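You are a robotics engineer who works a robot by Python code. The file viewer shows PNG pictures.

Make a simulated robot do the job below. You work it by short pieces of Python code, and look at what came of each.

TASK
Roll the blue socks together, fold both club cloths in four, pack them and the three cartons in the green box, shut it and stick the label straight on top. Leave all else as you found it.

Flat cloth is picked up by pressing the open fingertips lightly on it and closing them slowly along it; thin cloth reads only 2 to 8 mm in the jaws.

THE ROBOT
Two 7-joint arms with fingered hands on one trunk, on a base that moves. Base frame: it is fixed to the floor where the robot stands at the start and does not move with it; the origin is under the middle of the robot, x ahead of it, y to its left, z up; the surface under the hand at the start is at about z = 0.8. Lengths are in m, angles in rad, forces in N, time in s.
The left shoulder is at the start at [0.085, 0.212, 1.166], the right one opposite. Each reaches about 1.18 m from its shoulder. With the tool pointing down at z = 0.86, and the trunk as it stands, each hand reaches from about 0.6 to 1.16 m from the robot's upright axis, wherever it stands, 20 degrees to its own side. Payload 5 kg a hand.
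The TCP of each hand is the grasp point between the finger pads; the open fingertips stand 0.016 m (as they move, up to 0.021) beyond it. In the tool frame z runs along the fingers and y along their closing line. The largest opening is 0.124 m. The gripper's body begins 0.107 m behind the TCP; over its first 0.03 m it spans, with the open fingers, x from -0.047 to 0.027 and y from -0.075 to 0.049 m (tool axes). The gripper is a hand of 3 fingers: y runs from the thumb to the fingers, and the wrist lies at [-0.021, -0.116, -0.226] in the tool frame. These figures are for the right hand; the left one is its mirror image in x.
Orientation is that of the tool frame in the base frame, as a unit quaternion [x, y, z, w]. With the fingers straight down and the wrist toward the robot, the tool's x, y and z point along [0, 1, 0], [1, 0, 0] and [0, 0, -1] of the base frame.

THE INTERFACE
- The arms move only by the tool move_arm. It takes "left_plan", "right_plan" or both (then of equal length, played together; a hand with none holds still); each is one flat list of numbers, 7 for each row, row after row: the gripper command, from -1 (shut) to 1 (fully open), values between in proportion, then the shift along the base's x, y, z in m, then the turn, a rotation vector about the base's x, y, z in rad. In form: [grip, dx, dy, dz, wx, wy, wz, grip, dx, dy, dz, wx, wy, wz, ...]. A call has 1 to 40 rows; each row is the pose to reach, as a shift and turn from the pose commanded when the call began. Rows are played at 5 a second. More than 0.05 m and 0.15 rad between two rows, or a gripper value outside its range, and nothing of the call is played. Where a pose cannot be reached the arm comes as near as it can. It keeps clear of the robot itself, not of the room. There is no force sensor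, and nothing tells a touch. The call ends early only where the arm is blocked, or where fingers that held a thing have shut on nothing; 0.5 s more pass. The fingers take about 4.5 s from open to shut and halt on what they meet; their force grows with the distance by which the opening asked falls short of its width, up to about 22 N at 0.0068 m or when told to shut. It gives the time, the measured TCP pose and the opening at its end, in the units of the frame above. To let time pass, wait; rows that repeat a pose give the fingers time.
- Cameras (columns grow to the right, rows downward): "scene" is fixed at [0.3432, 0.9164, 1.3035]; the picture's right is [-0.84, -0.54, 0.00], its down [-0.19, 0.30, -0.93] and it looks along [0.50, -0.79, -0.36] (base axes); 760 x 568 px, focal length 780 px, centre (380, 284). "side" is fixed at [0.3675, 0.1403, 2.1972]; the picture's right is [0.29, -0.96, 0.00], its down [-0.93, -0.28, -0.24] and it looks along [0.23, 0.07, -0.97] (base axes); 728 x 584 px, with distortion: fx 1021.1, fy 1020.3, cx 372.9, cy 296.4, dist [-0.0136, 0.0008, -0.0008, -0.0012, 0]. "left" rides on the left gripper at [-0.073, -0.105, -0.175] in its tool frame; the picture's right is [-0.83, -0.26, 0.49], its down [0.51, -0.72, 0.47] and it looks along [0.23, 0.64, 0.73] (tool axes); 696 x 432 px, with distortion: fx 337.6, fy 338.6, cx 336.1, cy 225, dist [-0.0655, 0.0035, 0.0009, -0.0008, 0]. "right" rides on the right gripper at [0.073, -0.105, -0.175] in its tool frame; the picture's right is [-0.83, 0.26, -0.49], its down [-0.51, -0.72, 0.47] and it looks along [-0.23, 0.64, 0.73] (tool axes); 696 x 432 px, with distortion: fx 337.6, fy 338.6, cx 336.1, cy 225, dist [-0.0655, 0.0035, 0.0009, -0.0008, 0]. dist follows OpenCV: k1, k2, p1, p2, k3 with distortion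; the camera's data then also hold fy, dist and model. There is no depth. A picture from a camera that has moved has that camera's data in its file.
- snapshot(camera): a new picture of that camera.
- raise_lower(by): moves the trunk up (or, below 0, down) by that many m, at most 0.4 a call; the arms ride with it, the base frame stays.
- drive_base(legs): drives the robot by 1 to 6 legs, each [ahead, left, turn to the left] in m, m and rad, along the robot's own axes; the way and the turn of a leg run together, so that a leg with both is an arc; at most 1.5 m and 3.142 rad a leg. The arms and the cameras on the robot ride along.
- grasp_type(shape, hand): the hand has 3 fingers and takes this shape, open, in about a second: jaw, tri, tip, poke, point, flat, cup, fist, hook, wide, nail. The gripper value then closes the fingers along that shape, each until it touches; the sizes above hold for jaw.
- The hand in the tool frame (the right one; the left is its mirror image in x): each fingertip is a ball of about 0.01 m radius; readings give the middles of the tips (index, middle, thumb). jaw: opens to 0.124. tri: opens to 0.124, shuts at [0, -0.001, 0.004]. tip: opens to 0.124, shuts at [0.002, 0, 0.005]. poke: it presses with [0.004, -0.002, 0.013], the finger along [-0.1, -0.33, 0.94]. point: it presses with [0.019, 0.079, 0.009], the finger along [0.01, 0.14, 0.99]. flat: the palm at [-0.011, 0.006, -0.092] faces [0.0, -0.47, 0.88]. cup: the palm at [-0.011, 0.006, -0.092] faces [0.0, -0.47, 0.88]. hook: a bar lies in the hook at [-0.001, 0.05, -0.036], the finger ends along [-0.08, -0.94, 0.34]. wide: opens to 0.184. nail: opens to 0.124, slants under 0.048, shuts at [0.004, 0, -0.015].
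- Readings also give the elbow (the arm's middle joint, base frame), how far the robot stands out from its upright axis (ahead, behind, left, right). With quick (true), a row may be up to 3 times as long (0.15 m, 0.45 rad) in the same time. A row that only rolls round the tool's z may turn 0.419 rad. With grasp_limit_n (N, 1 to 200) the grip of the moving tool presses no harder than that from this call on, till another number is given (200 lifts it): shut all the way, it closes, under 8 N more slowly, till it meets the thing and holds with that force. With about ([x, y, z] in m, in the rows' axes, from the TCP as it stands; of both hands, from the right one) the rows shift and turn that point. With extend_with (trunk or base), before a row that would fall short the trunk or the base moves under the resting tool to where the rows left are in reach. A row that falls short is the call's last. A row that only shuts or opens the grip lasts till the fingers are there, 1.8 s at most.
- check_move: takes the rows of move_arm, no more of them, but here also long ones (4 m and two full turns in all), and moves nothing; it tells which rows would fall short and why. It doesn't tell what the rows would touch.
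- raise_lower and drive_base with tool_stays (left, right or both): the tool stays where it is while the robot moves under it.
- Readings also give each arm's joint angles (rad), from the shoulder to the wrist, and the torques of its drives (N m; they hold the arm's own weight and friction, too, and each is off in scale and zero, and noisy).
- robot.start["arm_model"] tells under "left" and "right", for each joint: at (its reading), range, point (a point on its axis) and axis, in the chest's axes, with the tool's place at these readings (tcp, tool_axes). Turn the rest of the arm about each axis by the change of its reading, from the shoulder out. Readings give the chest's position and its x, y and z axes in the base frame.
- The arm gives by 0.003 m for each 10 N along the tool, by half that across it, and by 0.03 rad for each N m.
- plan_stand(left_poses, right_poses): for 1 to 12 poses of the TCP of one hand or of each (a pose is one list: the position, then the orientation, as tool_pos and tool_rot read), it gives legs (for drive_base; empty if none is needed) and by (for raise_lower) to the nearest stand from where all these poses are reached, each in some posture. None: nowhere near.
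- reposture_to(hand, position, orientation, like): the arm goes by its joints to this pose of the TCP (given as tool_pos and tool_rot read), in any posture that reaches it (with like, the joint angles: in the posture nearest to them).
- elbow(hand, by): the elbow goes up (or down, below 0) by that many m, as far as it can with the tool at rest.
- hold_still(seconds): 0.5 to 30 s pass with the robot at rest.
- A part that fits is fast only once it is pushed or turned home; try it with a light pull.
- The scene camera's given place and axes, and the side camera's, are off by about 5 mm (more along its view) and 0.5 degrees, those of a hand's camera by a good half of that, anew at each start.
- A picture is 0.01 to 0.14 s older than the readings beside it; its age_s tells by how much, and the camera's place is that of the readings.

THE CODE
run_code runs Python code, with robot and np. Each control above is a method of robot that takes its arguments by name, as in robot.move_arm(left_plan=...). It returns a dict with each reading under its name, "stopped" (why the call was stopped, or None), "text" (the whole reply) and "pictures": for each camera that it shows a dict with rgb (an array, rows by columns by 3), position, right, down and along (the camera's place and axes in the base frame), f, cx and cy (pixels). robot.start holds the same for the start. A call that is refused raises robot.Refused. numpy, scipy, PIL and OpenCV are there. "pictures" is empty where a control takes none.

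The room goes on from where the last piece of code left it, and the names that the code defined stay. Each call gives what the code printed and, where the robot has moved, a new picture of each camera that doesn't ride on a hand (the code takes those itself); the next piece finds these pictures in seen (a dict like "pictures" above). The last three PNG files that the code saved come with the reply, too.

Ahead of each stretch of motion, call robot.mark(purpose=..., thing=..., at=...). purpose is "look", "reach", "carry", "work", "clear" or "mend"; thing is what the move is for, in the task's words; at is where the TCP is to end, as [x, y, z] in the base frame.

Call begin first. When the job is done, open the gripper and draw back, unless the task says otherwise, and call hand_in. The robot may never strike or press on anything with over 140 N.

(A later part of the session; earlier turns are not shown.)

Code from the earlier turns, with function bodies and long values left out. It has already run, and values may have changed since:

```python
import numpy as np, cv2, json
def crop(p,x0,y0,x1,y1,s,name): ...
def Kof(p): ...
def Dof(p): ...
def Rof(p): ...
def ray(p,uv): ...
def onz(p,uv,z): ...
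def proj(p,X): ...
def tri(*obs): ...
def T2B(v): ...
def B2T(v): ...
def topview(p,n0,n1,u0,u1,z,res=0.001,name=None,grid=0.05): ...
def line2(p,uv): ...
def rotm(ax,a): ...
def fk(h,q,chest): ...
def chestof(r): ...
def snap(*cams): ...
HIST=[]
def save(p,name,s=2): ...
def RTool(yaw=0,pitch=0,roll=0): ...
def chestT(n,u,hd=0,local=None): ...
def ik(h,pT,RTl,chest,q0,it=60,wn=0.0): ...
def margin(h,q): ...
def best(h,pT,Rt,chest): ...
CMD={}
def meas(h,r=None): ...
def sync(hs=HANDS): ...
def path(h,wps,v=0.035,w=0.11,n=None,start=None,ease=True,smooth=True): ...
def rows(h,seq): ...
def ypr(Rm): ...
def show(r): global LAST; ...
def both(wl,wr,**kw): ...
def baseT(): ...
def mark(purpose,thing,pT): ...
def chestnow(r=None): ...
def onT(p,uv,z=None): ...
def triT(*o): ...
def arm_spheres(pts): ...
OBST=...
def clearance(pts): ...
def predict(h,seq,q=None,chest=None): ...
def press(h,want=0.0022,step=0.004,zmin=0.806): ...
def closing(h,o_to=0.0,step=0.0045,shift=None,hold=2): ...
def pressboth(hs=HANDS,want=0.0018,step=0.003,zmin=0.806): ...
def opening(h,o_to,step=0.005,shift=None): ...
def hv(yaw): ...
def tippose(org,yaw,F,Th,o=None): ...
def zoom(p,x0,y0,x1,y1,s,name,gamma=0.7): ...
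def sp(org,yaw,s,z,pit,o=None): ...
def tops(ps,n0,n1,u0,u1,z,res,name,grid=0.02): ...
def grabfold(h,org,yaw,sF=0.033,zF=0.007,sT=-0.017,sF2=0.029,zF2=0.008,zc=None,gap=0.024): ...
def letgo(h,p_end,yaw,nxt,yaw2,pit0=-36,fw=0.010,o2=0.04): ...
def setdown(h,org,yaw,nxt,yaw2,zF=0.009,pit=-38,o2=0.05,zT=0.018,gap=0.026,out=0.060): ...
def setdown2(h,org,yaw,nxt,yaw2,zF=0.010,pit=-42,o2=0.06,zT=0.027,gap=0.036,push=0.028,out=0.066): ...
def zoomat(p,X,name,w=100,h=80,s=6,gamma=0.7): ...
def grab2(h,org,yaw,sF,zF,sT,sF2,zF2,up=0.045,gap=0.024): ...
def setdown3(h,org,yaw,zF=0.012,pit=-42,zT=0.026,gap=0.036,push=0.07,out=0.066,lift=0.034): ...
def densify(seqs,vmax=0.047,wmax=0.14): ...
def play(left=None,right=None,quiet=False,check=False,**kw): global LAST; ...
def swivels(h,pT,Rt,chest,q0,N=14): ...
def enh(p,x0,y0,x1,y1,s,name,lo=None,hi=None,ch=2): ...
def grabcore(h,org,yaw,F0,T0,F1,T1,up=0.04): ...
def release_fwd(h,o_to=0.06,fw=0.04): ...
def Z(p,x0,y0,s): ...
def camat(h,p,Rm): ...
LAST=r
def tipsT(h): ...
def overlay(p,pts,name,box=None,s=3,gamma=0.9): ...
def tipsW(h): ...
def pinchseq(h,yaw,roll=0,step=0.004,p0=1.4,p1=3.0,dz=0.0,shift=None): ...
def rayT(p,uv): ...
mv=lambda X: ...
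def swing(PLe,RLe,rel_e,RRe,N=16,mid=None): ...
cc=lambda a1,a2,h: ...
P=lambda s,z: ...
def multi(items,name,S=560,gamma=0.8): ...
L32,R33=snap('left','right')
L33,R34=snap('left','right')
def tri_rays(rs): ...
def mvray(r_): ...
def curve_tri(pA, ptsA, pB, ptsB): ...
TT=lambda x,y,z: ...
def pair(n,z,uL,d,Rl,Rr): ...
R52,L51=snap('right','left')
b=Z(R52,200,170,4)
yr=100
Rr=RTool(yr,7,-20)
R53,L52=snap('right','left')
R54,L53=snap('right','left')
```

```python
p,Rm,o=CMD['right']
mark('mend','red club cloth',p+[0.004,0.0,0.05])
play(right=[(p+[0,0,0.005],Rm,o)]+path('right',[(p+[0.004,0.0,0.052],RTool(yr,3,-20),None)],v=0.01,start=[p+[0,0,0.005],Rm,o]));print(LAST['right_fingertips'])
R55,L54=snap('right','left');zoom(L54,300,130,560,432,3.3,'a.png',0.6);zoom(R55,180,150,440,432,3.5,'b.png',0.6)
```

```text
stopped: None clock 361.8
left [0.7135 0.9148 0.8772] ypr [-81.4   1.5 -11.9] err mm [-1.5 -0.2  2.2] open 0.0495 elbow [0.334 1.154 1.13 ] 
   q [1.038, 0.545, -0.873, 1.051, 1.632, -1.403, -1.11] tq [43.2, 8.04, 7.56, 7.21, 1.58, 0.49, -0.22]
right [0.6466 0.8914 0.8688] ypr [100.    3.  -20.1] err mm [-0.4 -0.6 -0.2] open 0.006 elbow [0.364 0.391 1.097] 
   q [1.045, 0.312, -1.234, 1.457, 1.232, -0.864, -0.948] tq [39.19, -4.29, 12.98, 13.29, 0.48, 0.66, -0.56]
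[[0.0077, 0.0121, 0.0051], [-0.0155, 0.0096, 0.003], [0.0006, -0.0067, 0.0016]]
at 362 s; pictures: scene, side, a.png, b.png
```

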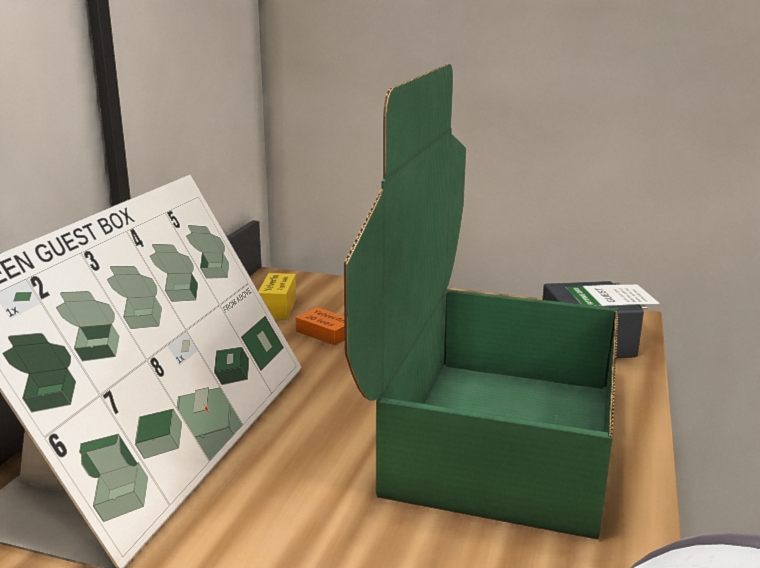

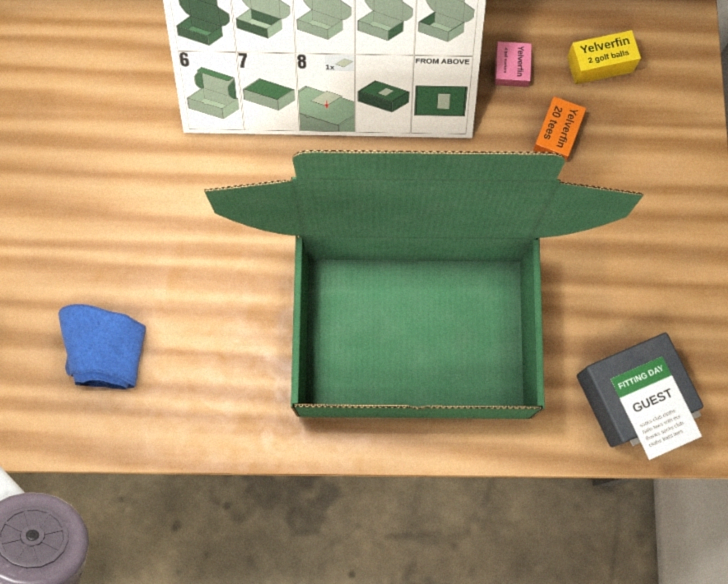

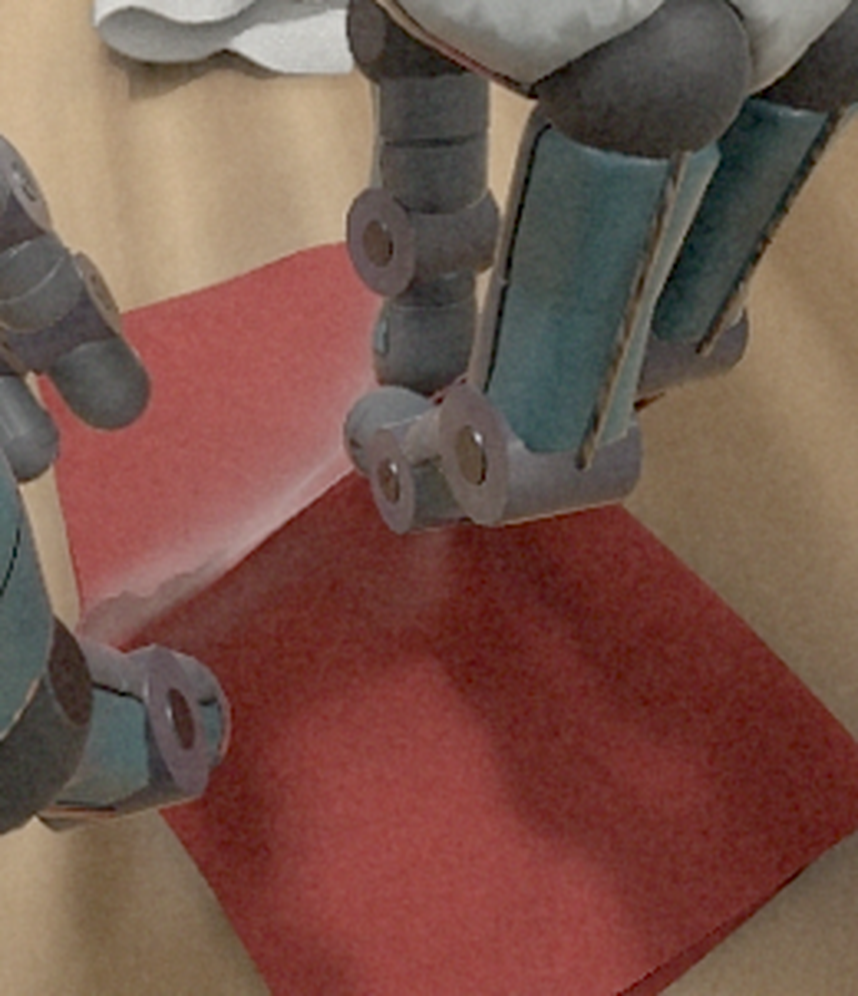

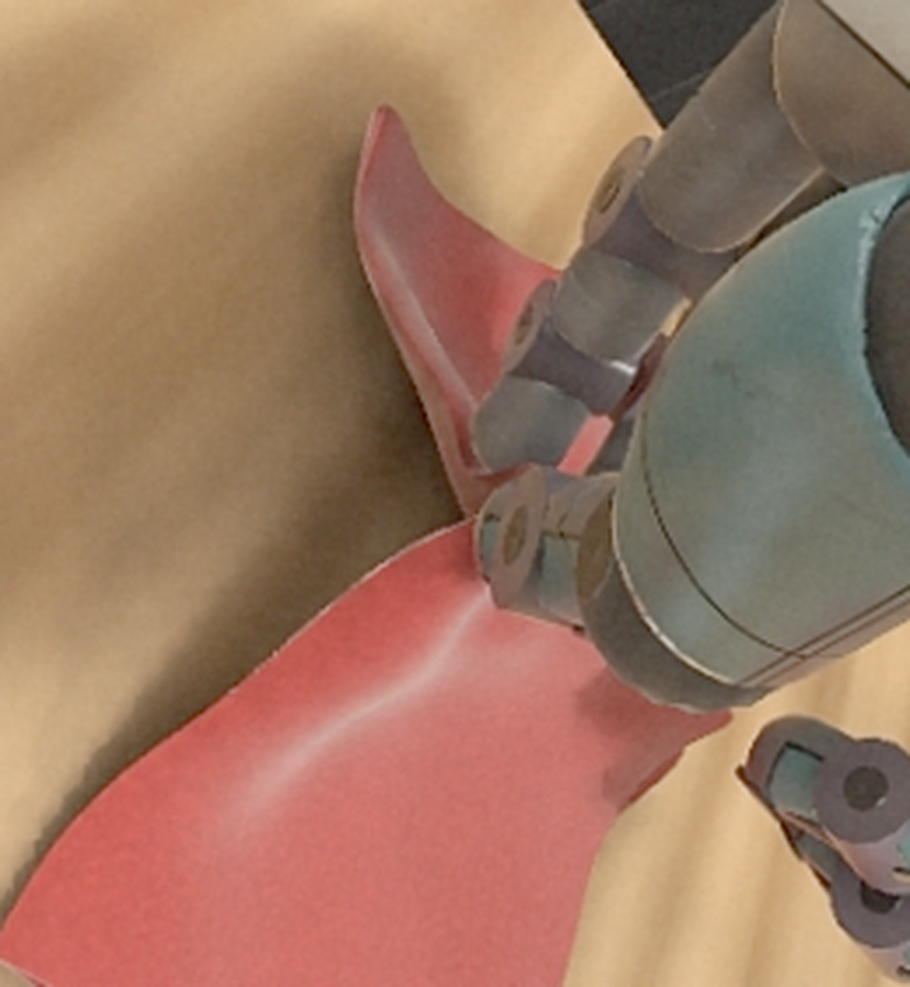

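```python
a=Z(L54,300,130,3.3);b=Z(R55,180,150,3.5)
print(np.round(tipsW('right'),3),np.round(tipsW('left'),3))
for q in [(95,640),(110,645),(85,630)]: print(triT(a(*q),b(730,715)))
for z in (0.83,0.84,0.85,0.86): print(z,np.round(onT(*b(730,715),z),3),[np.round(onT(*a(*q),z),3) for q in [(130,635),(230,565),(340,480)]])
tops([L54],0.55,0.82,0.72,1.06,0.806,0.0006,'c.png')
```

```text
[[0.639 0.903 0.862]
 [0.66  0.904 0.872]
 [0.648 0.885 0.867]] [[0.709 0.88  0.875]
 [0.733 0.883 0.869]
 [0.708 0.95  0.873]]
(array([0.7317, 0.9169, 0.846 ]), [0.0036, 0.0036])
(array([0.7301, 0.9174, 0.8456]), [0.0053, 0.0053])
(array([0.7321, 0.9156, 0.8472]), [0.0022, 0.0022])
0.83 [0.756 0.933 0.83 ] [array([0.725, 0.913, 0.83 ]), array([0.7  , 0.902, 0.83 ]), array([0.67 , 0.888, 0.83 ])]
0.84 [0.744 0.923 0.84 ] [array([0.722, 0.917, 0.84 ]), array([0.698, 0.907, 0.84 ]), array([0.67 , 0.894, 0.84 ])]
0.85 [0.731 0.913 0.85 ] [array([0.72 , 0.922, 0.85 ]), array([0.696, 0.912, 0.85 ]), array([0.67, 0.9 , 0.85])]
0.86 [0.719 0.903 0.86 ] [array([0.717, 0.927, 0.86 ]), array([0.695, 0.917, 0.86 ]), array([0.669, 0.905, 0.86 ])]
at 362 s; pictures: _t.png, c.png
```

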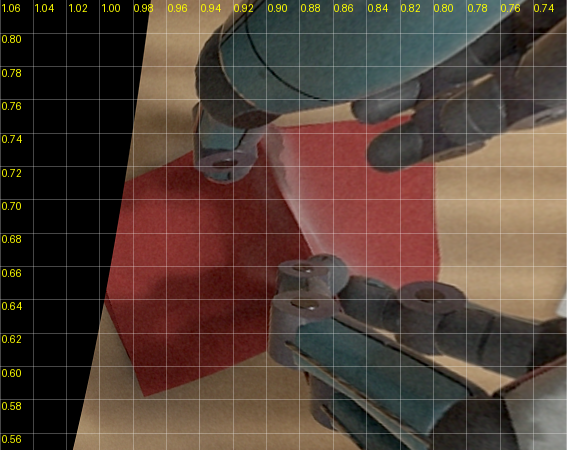

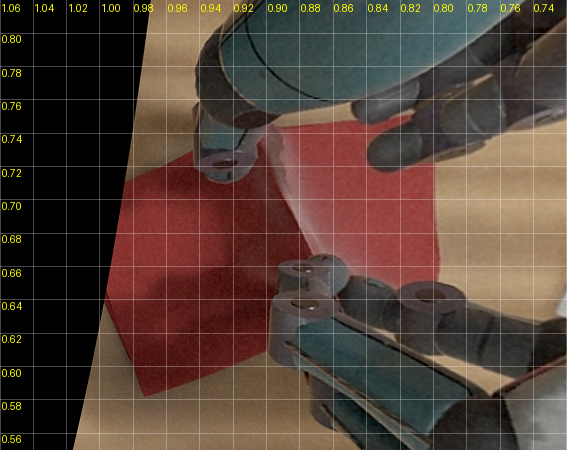

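```python
yw=-76;Rl=RTool(yw,1.5,-12)
G=np.array([0.705,0.910,0.826])
mark('reach','red club cloth',G)
sl=path('left',[((0.712,0.912,0.858),Rl,0.06),(G,Rl,0.06)],v=0.012)
play(left=sl)
R56,L55=snap('right','left');multi([(L55,(280,150,560,432)),(R56,(250,200,480,432))],'a.png',700,0.6)
```

```text
stopped: None clock 363.4
left [0.7034 0.9094 0.828 ] ypr [-75.2   1.6 -11.9] err mm [-1.6 -0.6  2. ] open 0.0576 elbow [0.313 1.156 1.104] 
   q [0.96, 0.548, -0.857, 1.072, 1.597, -1.292, -1.052] tq [40.34, 9.11, 6.65, 7.37, 1.6, 0.79, -0.27]
right [0.6467 0.8916 0.869 ] ypr [100.    3.  -20.1] err mm [-0.3 -0.4  0. ] open 0.006 elbow [0.364 0.391 1.097] 
   q [1.045, 0.312, -1.234, 1.457, 1.232, -0.866, -0.948] tq [38.62, -4.32, 12.48, 12.92, 0.5, 0.73, -0.61]
at 363 s; pictures: scene, side, a.png
```

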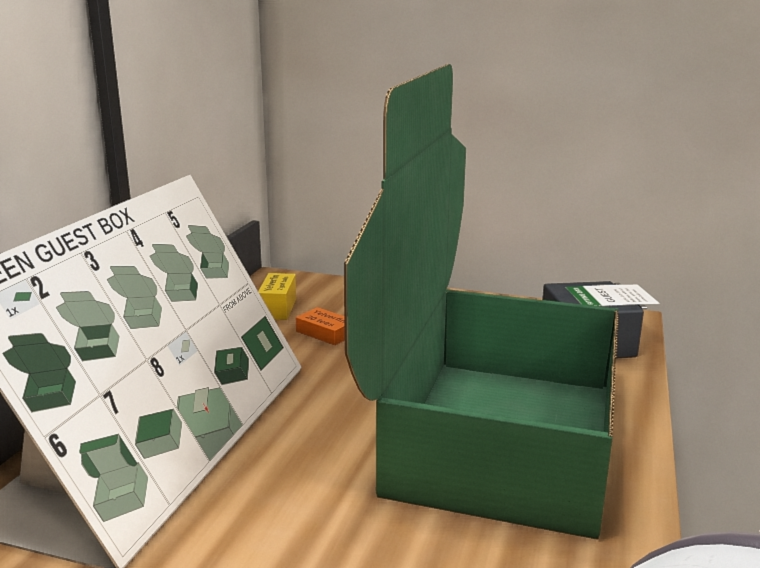

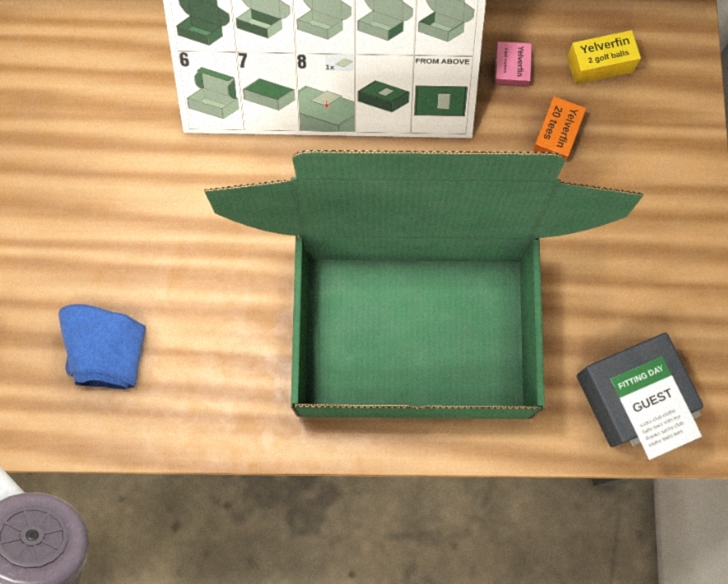

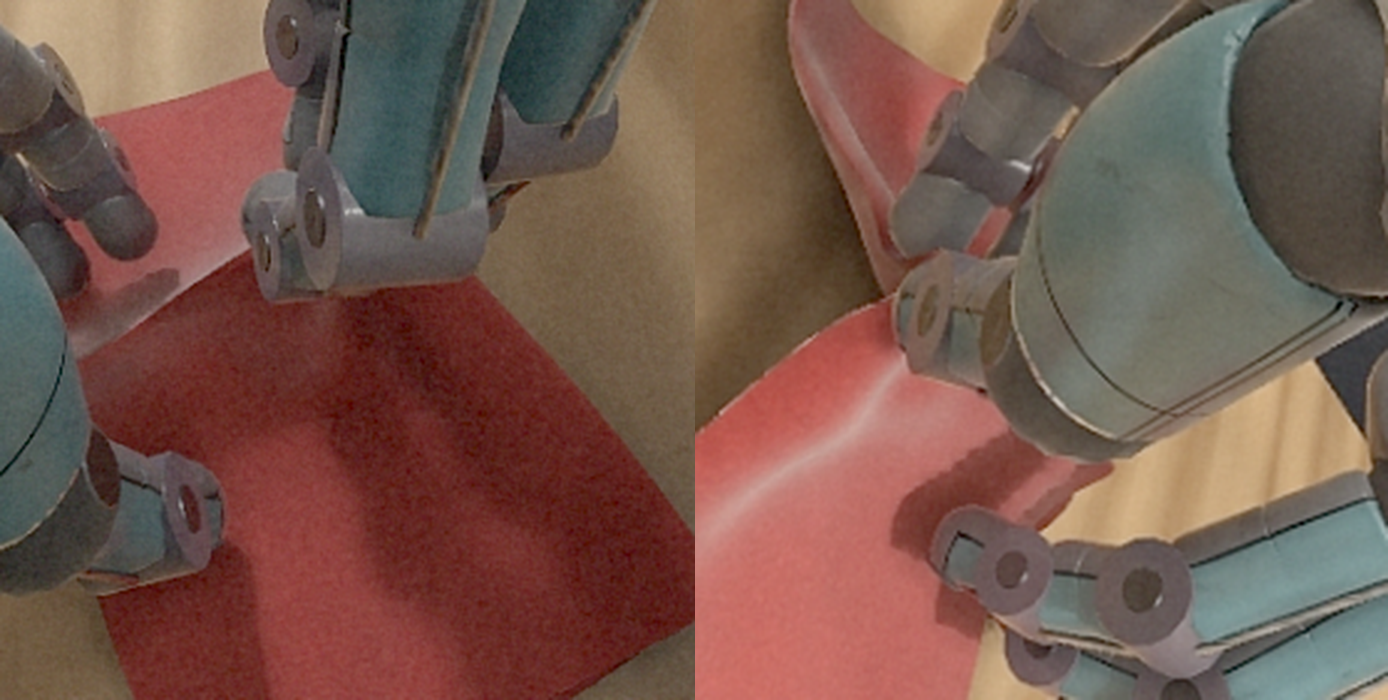

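```python
p,Rm,o=CMD['left']
play(left=[(p,Rm,0.0)]*3,quiet=True);print(LAST['left_opening'],LAST['left_fingertips'])
R57,L56=snap('right','left');multi([(L56,(280,150,560,432)),(R57,(250,200,480,432))],'a.png',700,0.6)
```

```text
0.0 [[-0.0155, 0.0007, 0.005], [0.016, 0.0019, 0.0046], [-0.001, -0.0151, 0.0051]]
at 367 s; pictures: scene, side, a.png
```

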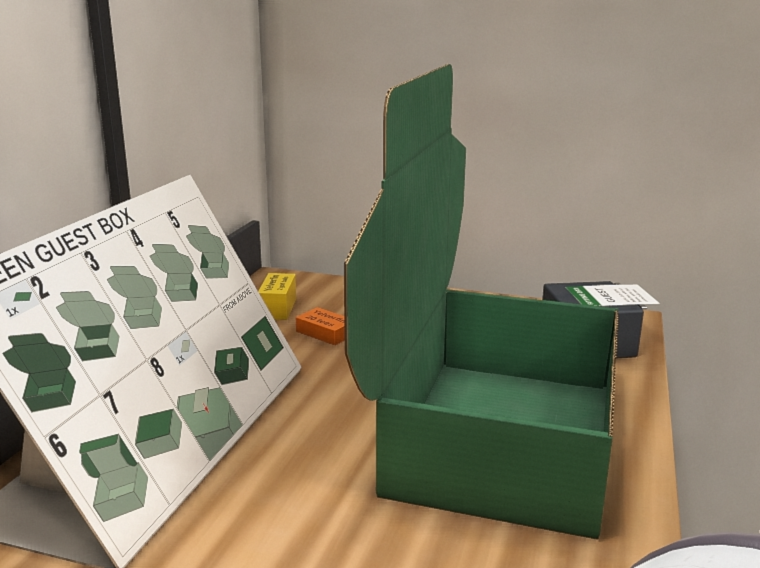

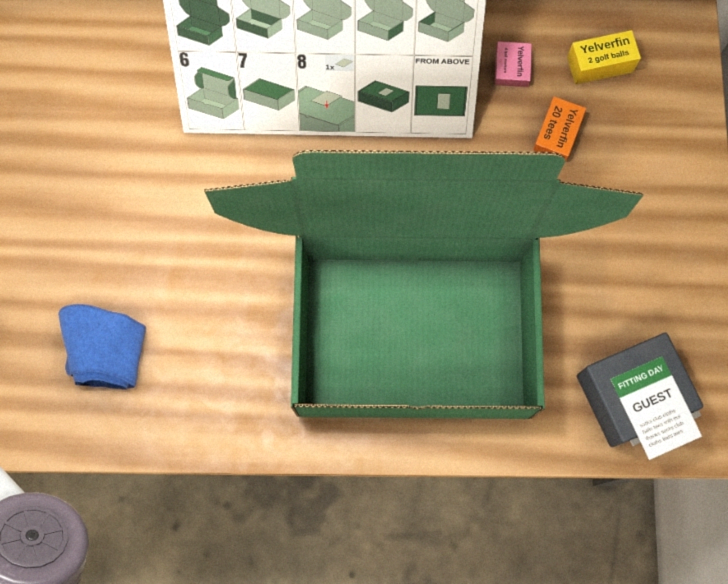

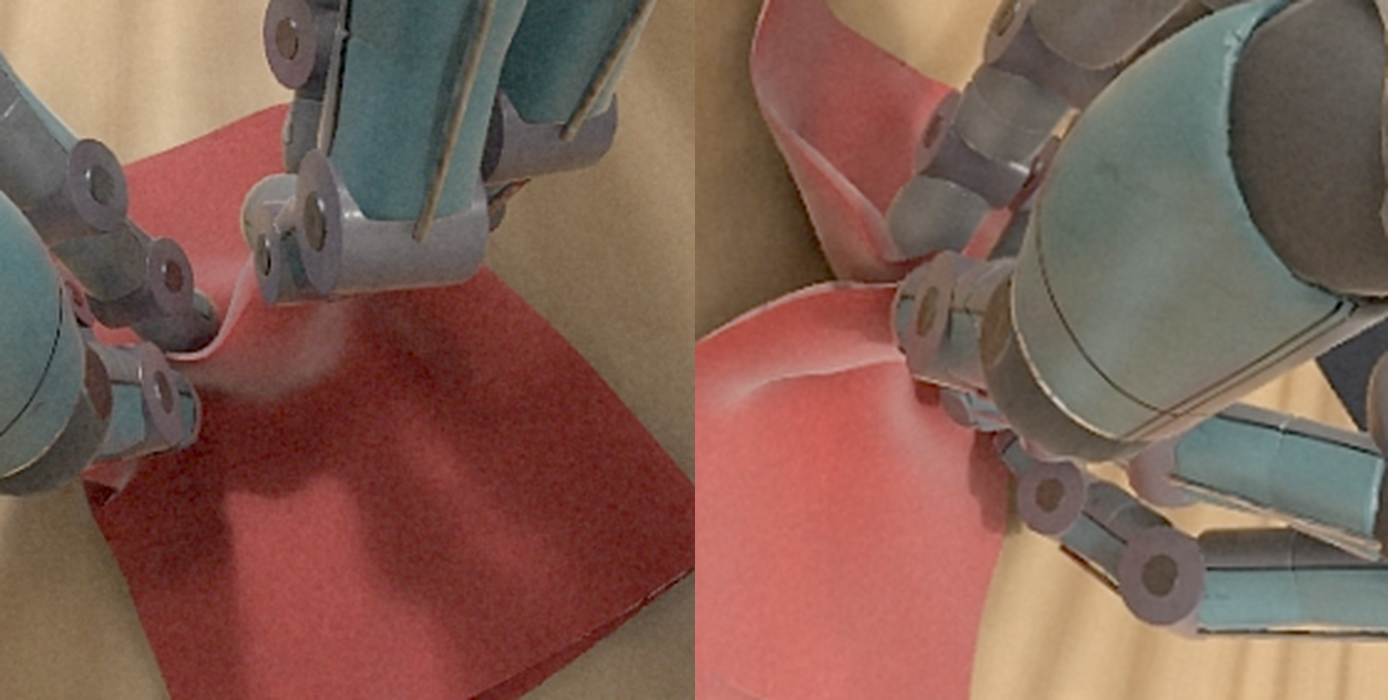

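```python
p,Rm,o=CMD['right']
mark('clear','red club cloth',(0.60,0.70,0.95))
sr=opening('right',0.024,0.008);st=sr[-1]
sr+=path('right',[(p+[-0.02,-0.003,0.03],None,None),((0.59,0.80,0.94),RTool(70,3,0),0.04),((0.60,0.68,0.95),RTool(35,3,25),0.04)],v=0.035,start=st)
k=7
sl=[tuple(CMD['left'])]*k+path('left',[((0.70,0.912,0.875),RTool(yw,2,-8),None),((0.69,0.93,0.955),RTool(-85,2,0),None)],n=len(sr)-k)
predict('right',sr)
play(left=sl,right=sr)
R58,L57=snap('right','left');zoom(L57,280,180,560,432,3.5,'a.png',0.6);zoom(R58,100,20,380,300,3.5,'b.png',0.6);print(LAST['left_fingertips'])
```

```text
right q [ 0.81  0.72 -0.88  1.83  1.18 -0.94  0.33] elbow [0.242 0.209 1.094] err 0.0003 margin 0.68 {}
stopped: None clock 372.3
left [0.6884 0.9295 0.9572] ypr [-84.5   2.2   0. ] err mm [-1.6 -0.5  2.2] open 0.0 elbow [0.289 1.221 1.143] 
   q [0.99, 0.71, -0.812, 1.41, 1.599, -1.337, -1.054] tq [37.52, 10.07, 9.06, 6.82, 1.46, 1.01, -0.29]
right [0.5997 0.6795 0.9501] ypr [35.   3.3 24.6] err mm [-0.3 -0.5  0.1] open 0.0393 elbow [0.24  0.21  1.091] 
   q [0.799, 0.721, -0.867, 1.84, 1.162, -0.948, 0.328] tq [31.59, 10.21, 12.35, 13.12, 0.17, 0.93, -0.72]
[[-0.0146, 0.001, 0.0038], [0.016, 0.0019, 0.0046], [0.0004, -0.0142, 0.0051]]
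at 373 s; pictures: scene, side, a.png, b.png
```

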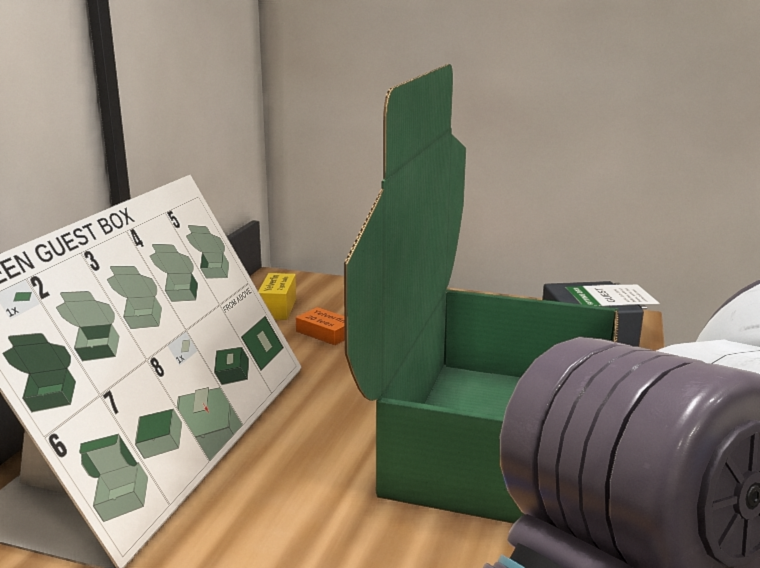

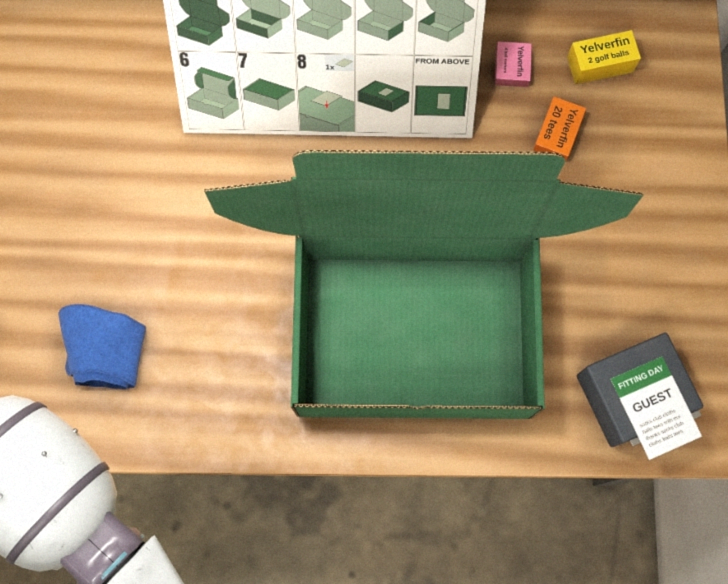

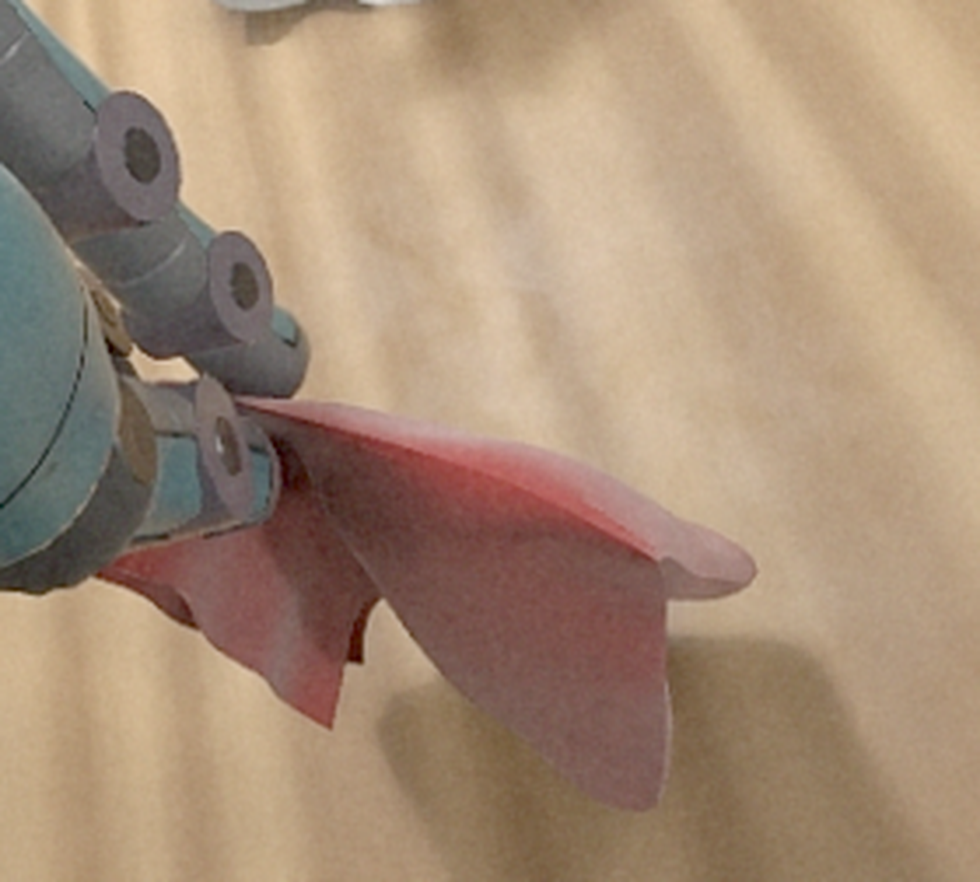

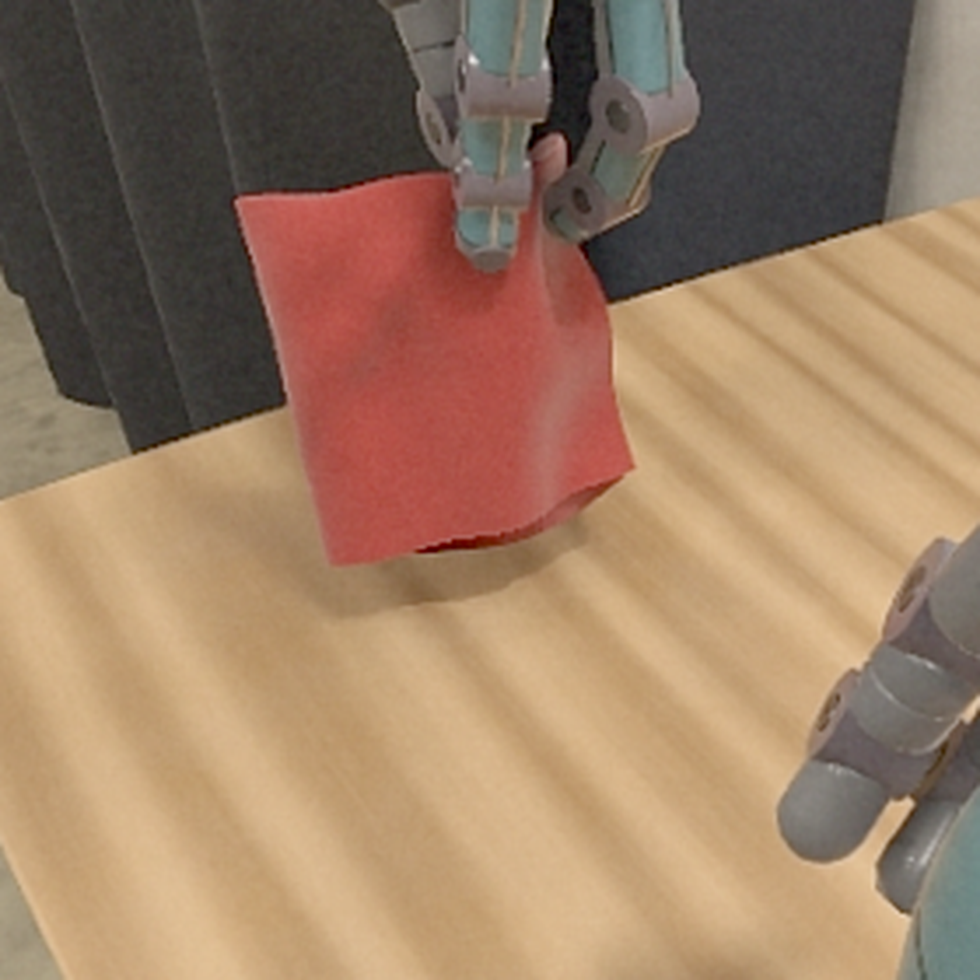

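```python
import inspect
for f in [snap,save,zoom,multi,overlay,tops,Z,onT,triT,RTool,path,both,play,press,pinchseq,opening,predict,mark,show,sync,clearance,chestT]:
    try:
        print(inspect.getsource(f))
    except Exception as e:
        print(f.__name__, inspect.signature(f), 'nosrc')
print(OBST)
show()
```

```text
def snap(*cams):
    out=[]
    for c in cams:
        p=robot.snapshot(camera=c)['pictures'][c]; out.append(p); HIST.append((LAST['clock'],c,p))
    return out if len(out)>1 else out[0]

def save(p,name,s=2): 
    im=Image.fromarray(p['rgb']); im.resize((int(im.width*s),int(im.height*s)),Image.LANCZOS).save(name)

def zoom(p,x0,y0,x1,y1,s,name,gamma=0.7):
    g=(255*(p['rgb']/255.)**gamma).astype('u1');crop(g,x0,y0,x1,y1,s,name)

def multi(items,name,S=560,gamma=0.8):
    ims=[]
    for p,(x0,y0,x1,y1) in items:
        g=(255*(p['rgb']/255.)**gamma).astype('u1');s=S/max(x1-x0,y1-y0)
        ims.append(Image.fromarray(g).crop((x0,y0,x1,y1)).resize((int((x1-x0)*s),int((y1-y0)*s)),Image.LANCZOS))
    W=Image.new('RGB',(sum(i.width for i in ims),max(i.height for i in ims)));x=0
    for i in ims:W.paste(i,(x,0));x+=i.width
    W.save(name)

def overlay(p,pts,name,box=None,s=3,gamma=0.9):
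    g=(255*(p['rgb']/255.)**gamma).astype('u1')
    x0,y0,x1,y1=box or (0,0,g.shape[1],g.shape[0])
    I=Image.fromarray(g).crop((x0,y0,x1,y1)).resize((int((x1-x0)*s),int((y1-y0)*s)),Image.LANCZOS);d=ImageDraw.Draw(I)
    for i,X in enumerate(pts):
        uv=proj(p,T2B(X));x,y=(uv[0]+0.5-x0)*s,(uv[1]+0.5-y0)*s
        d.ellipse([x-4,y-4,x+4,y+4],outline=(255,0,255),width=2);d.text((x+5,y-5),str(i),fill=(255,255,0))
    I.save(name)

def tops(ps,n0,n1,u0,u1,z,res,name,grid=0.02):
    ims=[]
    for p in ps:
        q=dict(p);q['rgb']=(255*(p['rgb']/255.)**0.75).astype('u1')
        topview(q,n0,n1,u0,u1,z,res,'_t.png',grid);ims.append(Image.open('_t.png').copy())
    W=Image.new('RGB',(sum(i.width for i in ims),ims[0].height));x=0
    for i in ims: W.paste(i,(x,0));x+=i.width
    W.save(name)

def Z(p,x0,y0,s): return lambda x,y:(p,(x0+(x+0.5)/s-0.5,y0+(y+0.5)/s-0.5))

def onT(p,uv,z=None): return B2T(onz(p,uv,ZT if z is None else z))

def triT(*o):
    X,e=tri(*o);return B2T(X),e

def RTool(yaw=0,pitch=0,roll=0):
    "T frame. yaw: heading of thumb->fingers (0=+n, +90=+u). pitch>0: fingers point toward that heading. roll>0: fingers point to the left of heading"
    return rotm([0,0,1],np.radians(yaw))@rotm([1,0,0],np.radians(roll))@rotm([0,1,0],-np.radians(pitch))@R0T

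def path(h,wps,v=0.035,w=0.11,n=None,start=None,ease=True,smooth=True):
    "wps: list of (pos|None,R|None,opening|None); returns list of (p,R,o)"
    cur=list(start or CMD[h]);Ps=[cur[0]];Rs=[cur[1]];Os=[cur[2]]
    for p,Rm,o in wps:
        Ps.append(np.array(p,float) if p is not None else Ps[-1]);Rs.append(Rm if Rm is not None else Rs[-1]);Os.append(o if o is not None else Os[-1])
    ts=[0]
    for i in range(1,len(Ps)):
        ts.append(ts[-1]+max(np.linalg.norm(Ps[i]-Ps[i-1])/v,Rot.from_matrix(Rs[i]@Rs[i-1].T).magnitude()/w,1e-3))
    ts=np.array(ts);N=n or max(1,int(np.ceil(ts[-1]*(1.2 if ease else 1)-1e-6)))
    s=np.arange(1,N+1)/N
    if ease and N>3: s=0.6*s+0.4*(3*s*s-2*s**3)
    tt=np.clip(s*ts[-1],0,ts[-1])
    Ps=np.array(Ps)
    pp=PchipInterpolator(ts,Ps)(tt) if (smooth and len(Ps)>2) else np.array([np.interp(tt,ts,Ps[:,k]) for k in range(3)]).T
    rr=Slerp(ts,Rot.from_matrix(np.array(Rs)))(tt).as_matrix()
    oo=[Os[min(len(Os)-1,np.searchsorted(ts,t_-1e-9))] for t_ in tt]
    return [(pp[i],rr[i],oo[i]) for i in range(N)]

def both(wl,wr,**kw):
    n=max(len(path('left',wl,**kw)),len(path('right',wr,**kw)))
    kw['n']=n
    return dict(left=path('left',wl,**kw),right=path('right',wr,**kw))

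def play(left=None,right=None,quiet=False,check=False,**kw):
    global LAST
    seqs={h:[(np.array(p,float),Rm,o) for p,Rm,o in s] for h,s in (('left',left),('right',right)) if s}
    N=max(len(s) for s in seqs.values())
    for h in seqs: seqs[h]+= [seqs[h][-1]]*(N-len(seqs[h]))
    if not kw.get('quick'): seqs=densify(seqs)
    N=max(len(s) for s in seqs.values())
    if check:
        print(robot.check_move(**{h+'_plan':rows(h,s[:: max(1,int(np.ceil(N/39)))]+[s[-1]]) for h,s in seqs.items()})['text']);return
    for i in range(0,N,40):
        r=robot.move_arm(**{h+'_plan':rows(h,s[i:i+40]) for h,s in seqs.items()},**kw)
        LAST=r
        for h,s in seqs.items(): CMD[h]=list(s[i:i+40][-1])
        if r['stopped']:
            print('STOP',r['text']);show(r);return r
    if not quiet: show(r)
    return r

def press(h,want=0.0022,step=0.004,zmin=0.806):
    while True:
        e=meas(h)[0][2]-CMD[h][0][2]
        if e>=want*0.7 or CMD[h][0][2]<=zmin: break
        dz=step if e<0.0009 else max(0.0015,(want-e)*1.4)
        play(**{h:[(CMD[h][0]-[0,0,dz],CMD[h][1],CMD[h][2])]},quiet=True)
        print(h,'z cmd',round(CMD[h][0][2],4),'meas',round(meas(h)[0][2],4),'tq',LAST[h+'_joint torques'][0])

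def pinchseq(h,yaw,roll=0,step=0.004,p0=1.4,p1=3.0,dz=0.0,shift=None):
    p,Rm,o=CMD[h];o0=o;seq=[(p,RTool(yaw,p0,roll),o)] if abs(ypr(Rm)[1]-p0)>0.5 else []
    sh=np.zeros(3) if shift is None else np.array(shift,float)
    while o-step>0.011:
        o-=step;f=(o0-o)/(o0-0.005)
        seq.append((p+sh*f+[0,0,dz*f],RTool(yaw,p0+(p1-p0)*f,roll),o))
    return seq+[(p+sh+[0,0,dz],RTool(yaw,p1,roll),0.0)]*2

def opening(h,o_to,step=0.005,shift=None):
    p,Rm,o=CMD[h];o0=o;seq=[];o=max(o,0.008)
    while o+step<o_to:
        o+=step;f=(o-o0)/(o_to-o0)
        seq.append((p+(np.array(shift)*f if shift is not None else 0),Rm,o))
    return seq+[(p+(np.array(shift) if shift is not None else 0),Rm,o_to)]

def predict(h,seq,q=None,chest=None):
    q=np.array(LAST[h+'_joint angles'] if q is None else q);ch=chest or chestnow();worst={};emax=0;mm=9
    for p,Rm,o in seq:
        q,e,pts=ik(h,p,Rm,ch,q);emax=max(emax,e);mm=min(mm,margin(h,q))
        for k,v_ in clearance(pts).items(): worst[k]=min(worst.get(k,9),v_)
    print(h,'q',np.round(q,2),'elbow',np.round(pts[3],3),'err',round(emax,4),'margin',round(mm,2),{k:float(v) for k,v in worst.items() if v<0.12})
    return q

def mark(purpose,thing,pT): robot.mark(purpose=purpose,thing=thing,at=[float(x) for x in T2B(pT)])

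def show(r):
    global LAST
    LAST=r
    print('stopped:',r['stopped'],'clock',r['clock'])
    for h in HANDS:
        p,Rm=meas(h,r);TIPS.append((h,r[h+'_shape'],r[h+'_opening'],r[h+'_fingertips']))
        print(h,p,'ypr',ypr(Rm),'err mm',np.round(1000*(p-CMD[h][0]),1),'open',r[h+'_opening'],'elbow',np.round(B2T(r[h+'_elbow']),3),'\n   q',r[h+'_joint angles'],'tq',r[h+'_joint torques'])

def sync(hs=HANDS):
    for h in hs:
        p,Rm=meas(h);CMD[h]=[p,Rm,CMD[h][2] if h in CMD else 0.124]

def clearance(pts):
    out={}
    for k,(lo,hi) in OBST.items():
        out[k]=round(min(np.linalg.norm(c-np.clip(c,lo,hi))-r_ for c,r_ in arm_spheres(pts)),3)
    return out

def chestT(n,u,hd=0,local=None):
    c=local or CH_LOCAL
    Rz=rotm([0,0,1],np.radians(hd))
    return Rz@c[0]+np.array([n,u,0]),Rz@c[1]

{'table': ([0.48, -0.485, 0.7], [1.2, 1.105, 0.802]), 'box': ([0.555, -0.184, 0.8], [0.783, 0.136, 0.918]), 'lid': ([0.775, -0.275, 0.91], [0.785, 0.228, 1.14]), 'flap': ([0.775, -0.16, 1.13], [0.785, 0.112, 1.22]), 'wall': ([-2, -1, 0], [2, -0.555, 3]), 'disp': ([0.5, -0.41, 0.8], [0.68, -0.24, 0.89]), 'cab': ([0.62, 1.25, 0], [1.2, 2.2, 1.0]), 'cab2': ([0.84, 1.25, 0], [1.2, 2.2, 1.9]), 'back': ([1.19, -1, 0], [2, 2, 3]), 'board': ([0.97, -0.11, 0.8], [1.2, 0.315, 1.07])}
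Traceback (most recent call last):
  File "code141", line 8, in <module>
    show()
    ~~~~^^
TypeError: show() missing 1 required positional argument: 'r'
at 373 s; pictures: none, as the robot has not moved
```

```python
show(LAST)
L60,R60,S60,D60=snap('left','right','scene','side')
save(L60,'a.png',1.6);save(R60,'b.png',1.6);
multi([(S60,(0,0,760,568)),(D60,(0,0,728,584))],'c.png',S=800)
print(LAST.keys())
```

```text
stopped: None clock 372.3
left [0.6884 0.9295 0.9572] ypr [-84.5   2.2   0. ] err mm [-1.6 -0.5  2.2] open 0.0 elbow [0.289 1.221 1.143] 
   q [0.99, 0.71, -0.812, 1.41, 1.599, -1.337, -1.054] tq [37.52, 10.07, 9.06, 6.82, 1.46, 1.01, -0.29]
right [0.5997 0.6795 0.9501] ypr [35.   3.3 24.6] err mm [-0.3 -0.5  0.1] open 0.0393 elbow [0.24  0.21  1.091] 
   q [0.799, 0.721, -0.867, 1.84, 1.162, -0.948, 0.328] tq [31.59, 10.21, 12.35, 13.12, 0.17, 0.93, -0.72]
dict_keys(['stopped', 'text', 'clock', 'left_tool_pos', 'left_tool_rot', 'left_opening', 'left_shape', 'left_fingertips', 'left_joint angles', 'left_joint torques', 'left_elbow', 'right_tool_pos', 'right_tool_rot', 'right_opening', 'right_shape', 'right_fingertips', 'right_joint angles', 'right_joint torques', 'right_elbow', "left joints allow a turn about the tool's z of", "right joints allow a turn about the tool's z of", 'trunk travel left (down, up)', 'robot x, y, heading', 'stands out', 'chest position', 'chest axes', 'pictures'])
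at 374 s; pictures: a.png, b.png, c.png
```

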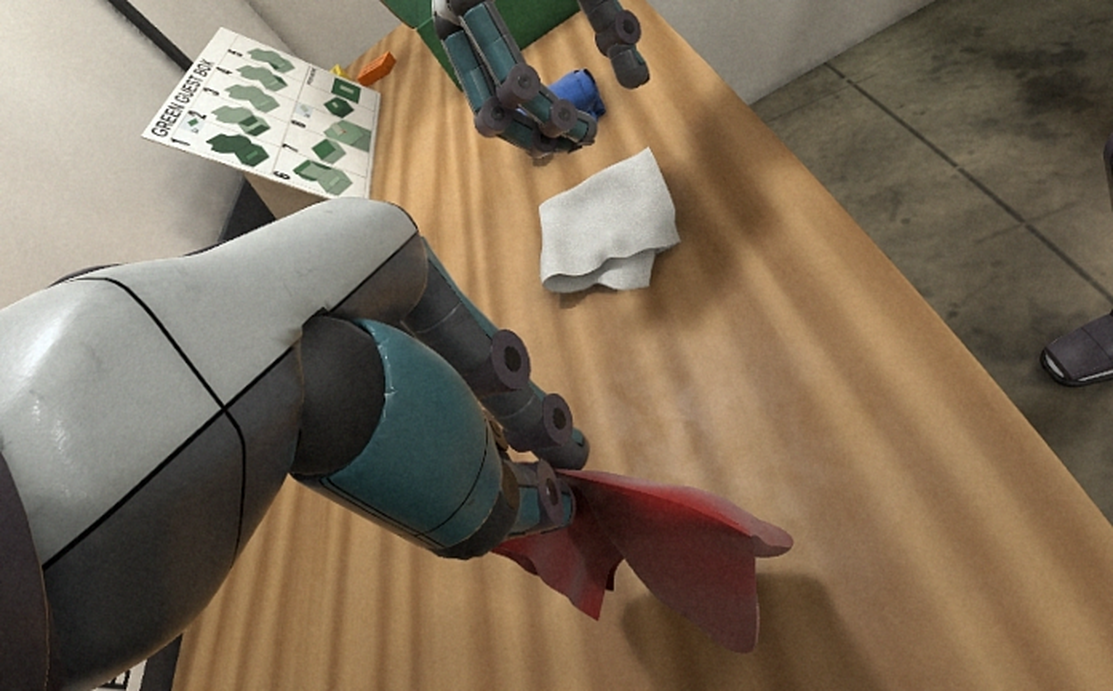

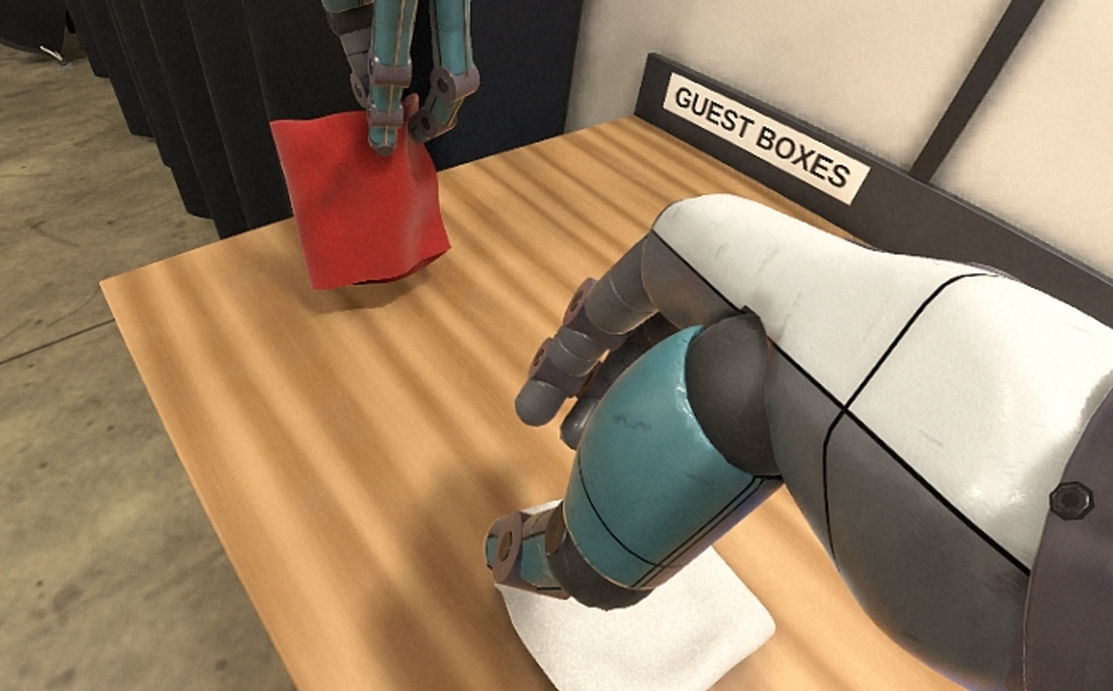

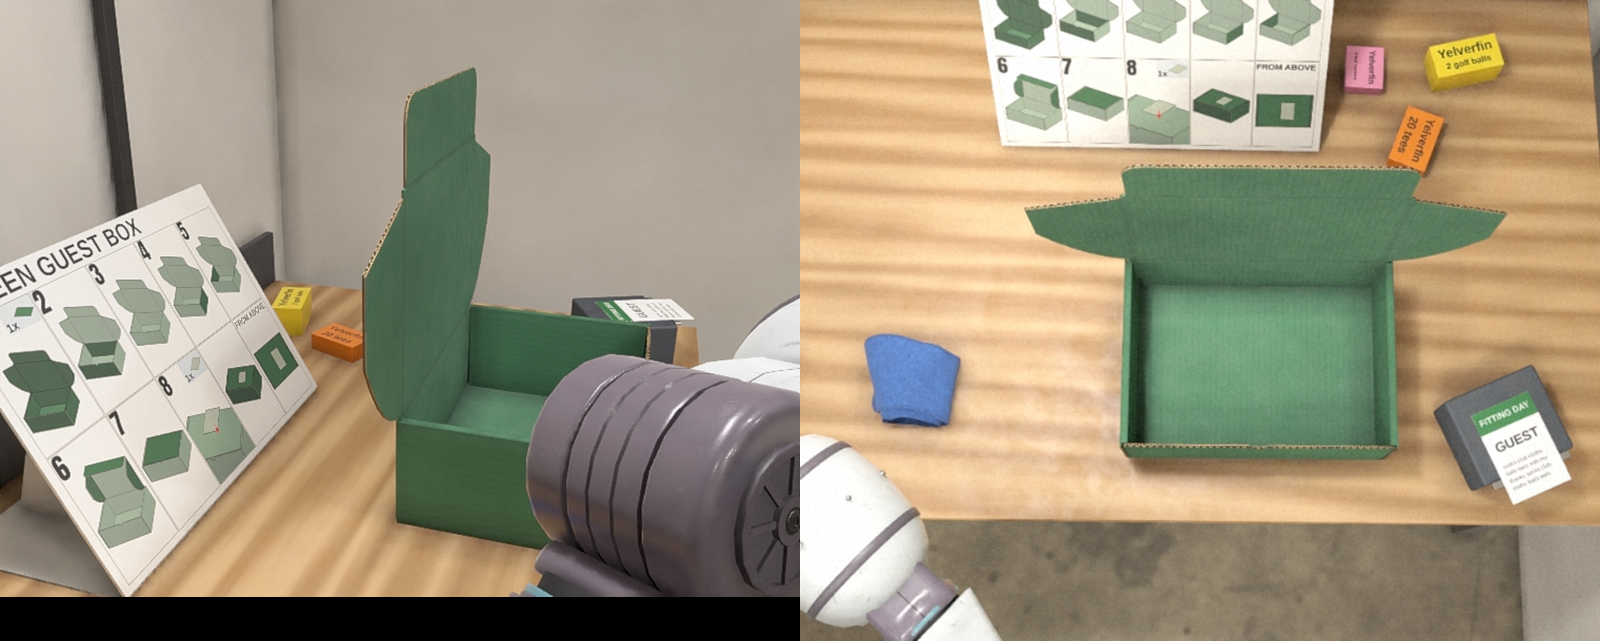

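```python
multi([(L60,(320,80,440,200)),(R60,(290,300,500,432))],'a.png',S=760)
tops([L60,L32,L33],0.54,0.76,0.52,0.76,0.808,0.0005,'b.png')
print([ (round(t,1),c) for t,c,p in HIST[-70:]])
```

```text
[(262.1, 'left'), (262.1, 'right'), (267.6, 'left'), (267.6, 'right'), (270.7, 'left'), (270.7, 'right'), (272.6, 'left'), (272.6, 'right'), (276.2, 'left'), (276.2, 'right'), (280.2, 'left'), (280.2, 'right'), (282.8, 'left'), (282.8, 'right'), (286.4, 'left'), (286.4, 'right'), (286.4, 'left'), (286.4, 'right'), (295.6, 'left'), (295.6, 'right'), (299.9, 'right'), (299.9, 'left'), (301.9, 'right'), (301.9, 'left'), (303.7, 'right'), (303.7, 'left'), (306.0, 'right'), (306.0, 'left'), (316.1, 'right'), (316.1, 'left'), (316.1, 'right'), (316.1, 'left'), (324.2, 'right'), (324.2, 'left'), (327.2, 'right'), (327.2, 'left'), (329.0, 'right'), (329.0, 'left'), (334.4, 'right'), (334.4, 'left'), (338.5, 'right'), (338.5, 'left'), (341.6, 'right'), (341.6, 'left'), (344.3, 'right'), (344.3, 'left'), (348.6, 'right'), (348.6, 'left'), (350.7, 'right'), (350.7, 'left'), (353.0, 'right'), (353.0, 'left'), (354.7, 'right'), (354.7, 'left'), (357.2, 'right'), (357.2, 'left'), (359.8, 'right'), (359.8, 'left'), (361.8, 'right'), (361.8, 'left'), (363.4, 'right'), (363.4, 'left'), (366.9, 'right'), (366.9, 'left'), (372.3, 'right'), (372.3, 'left'), (372.3, 'left'), (372.3, 'right'), (372.3, 'scene'), (372.3, 'side')]
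at 374 s; pictures: a.png, _t.png, b.png
```

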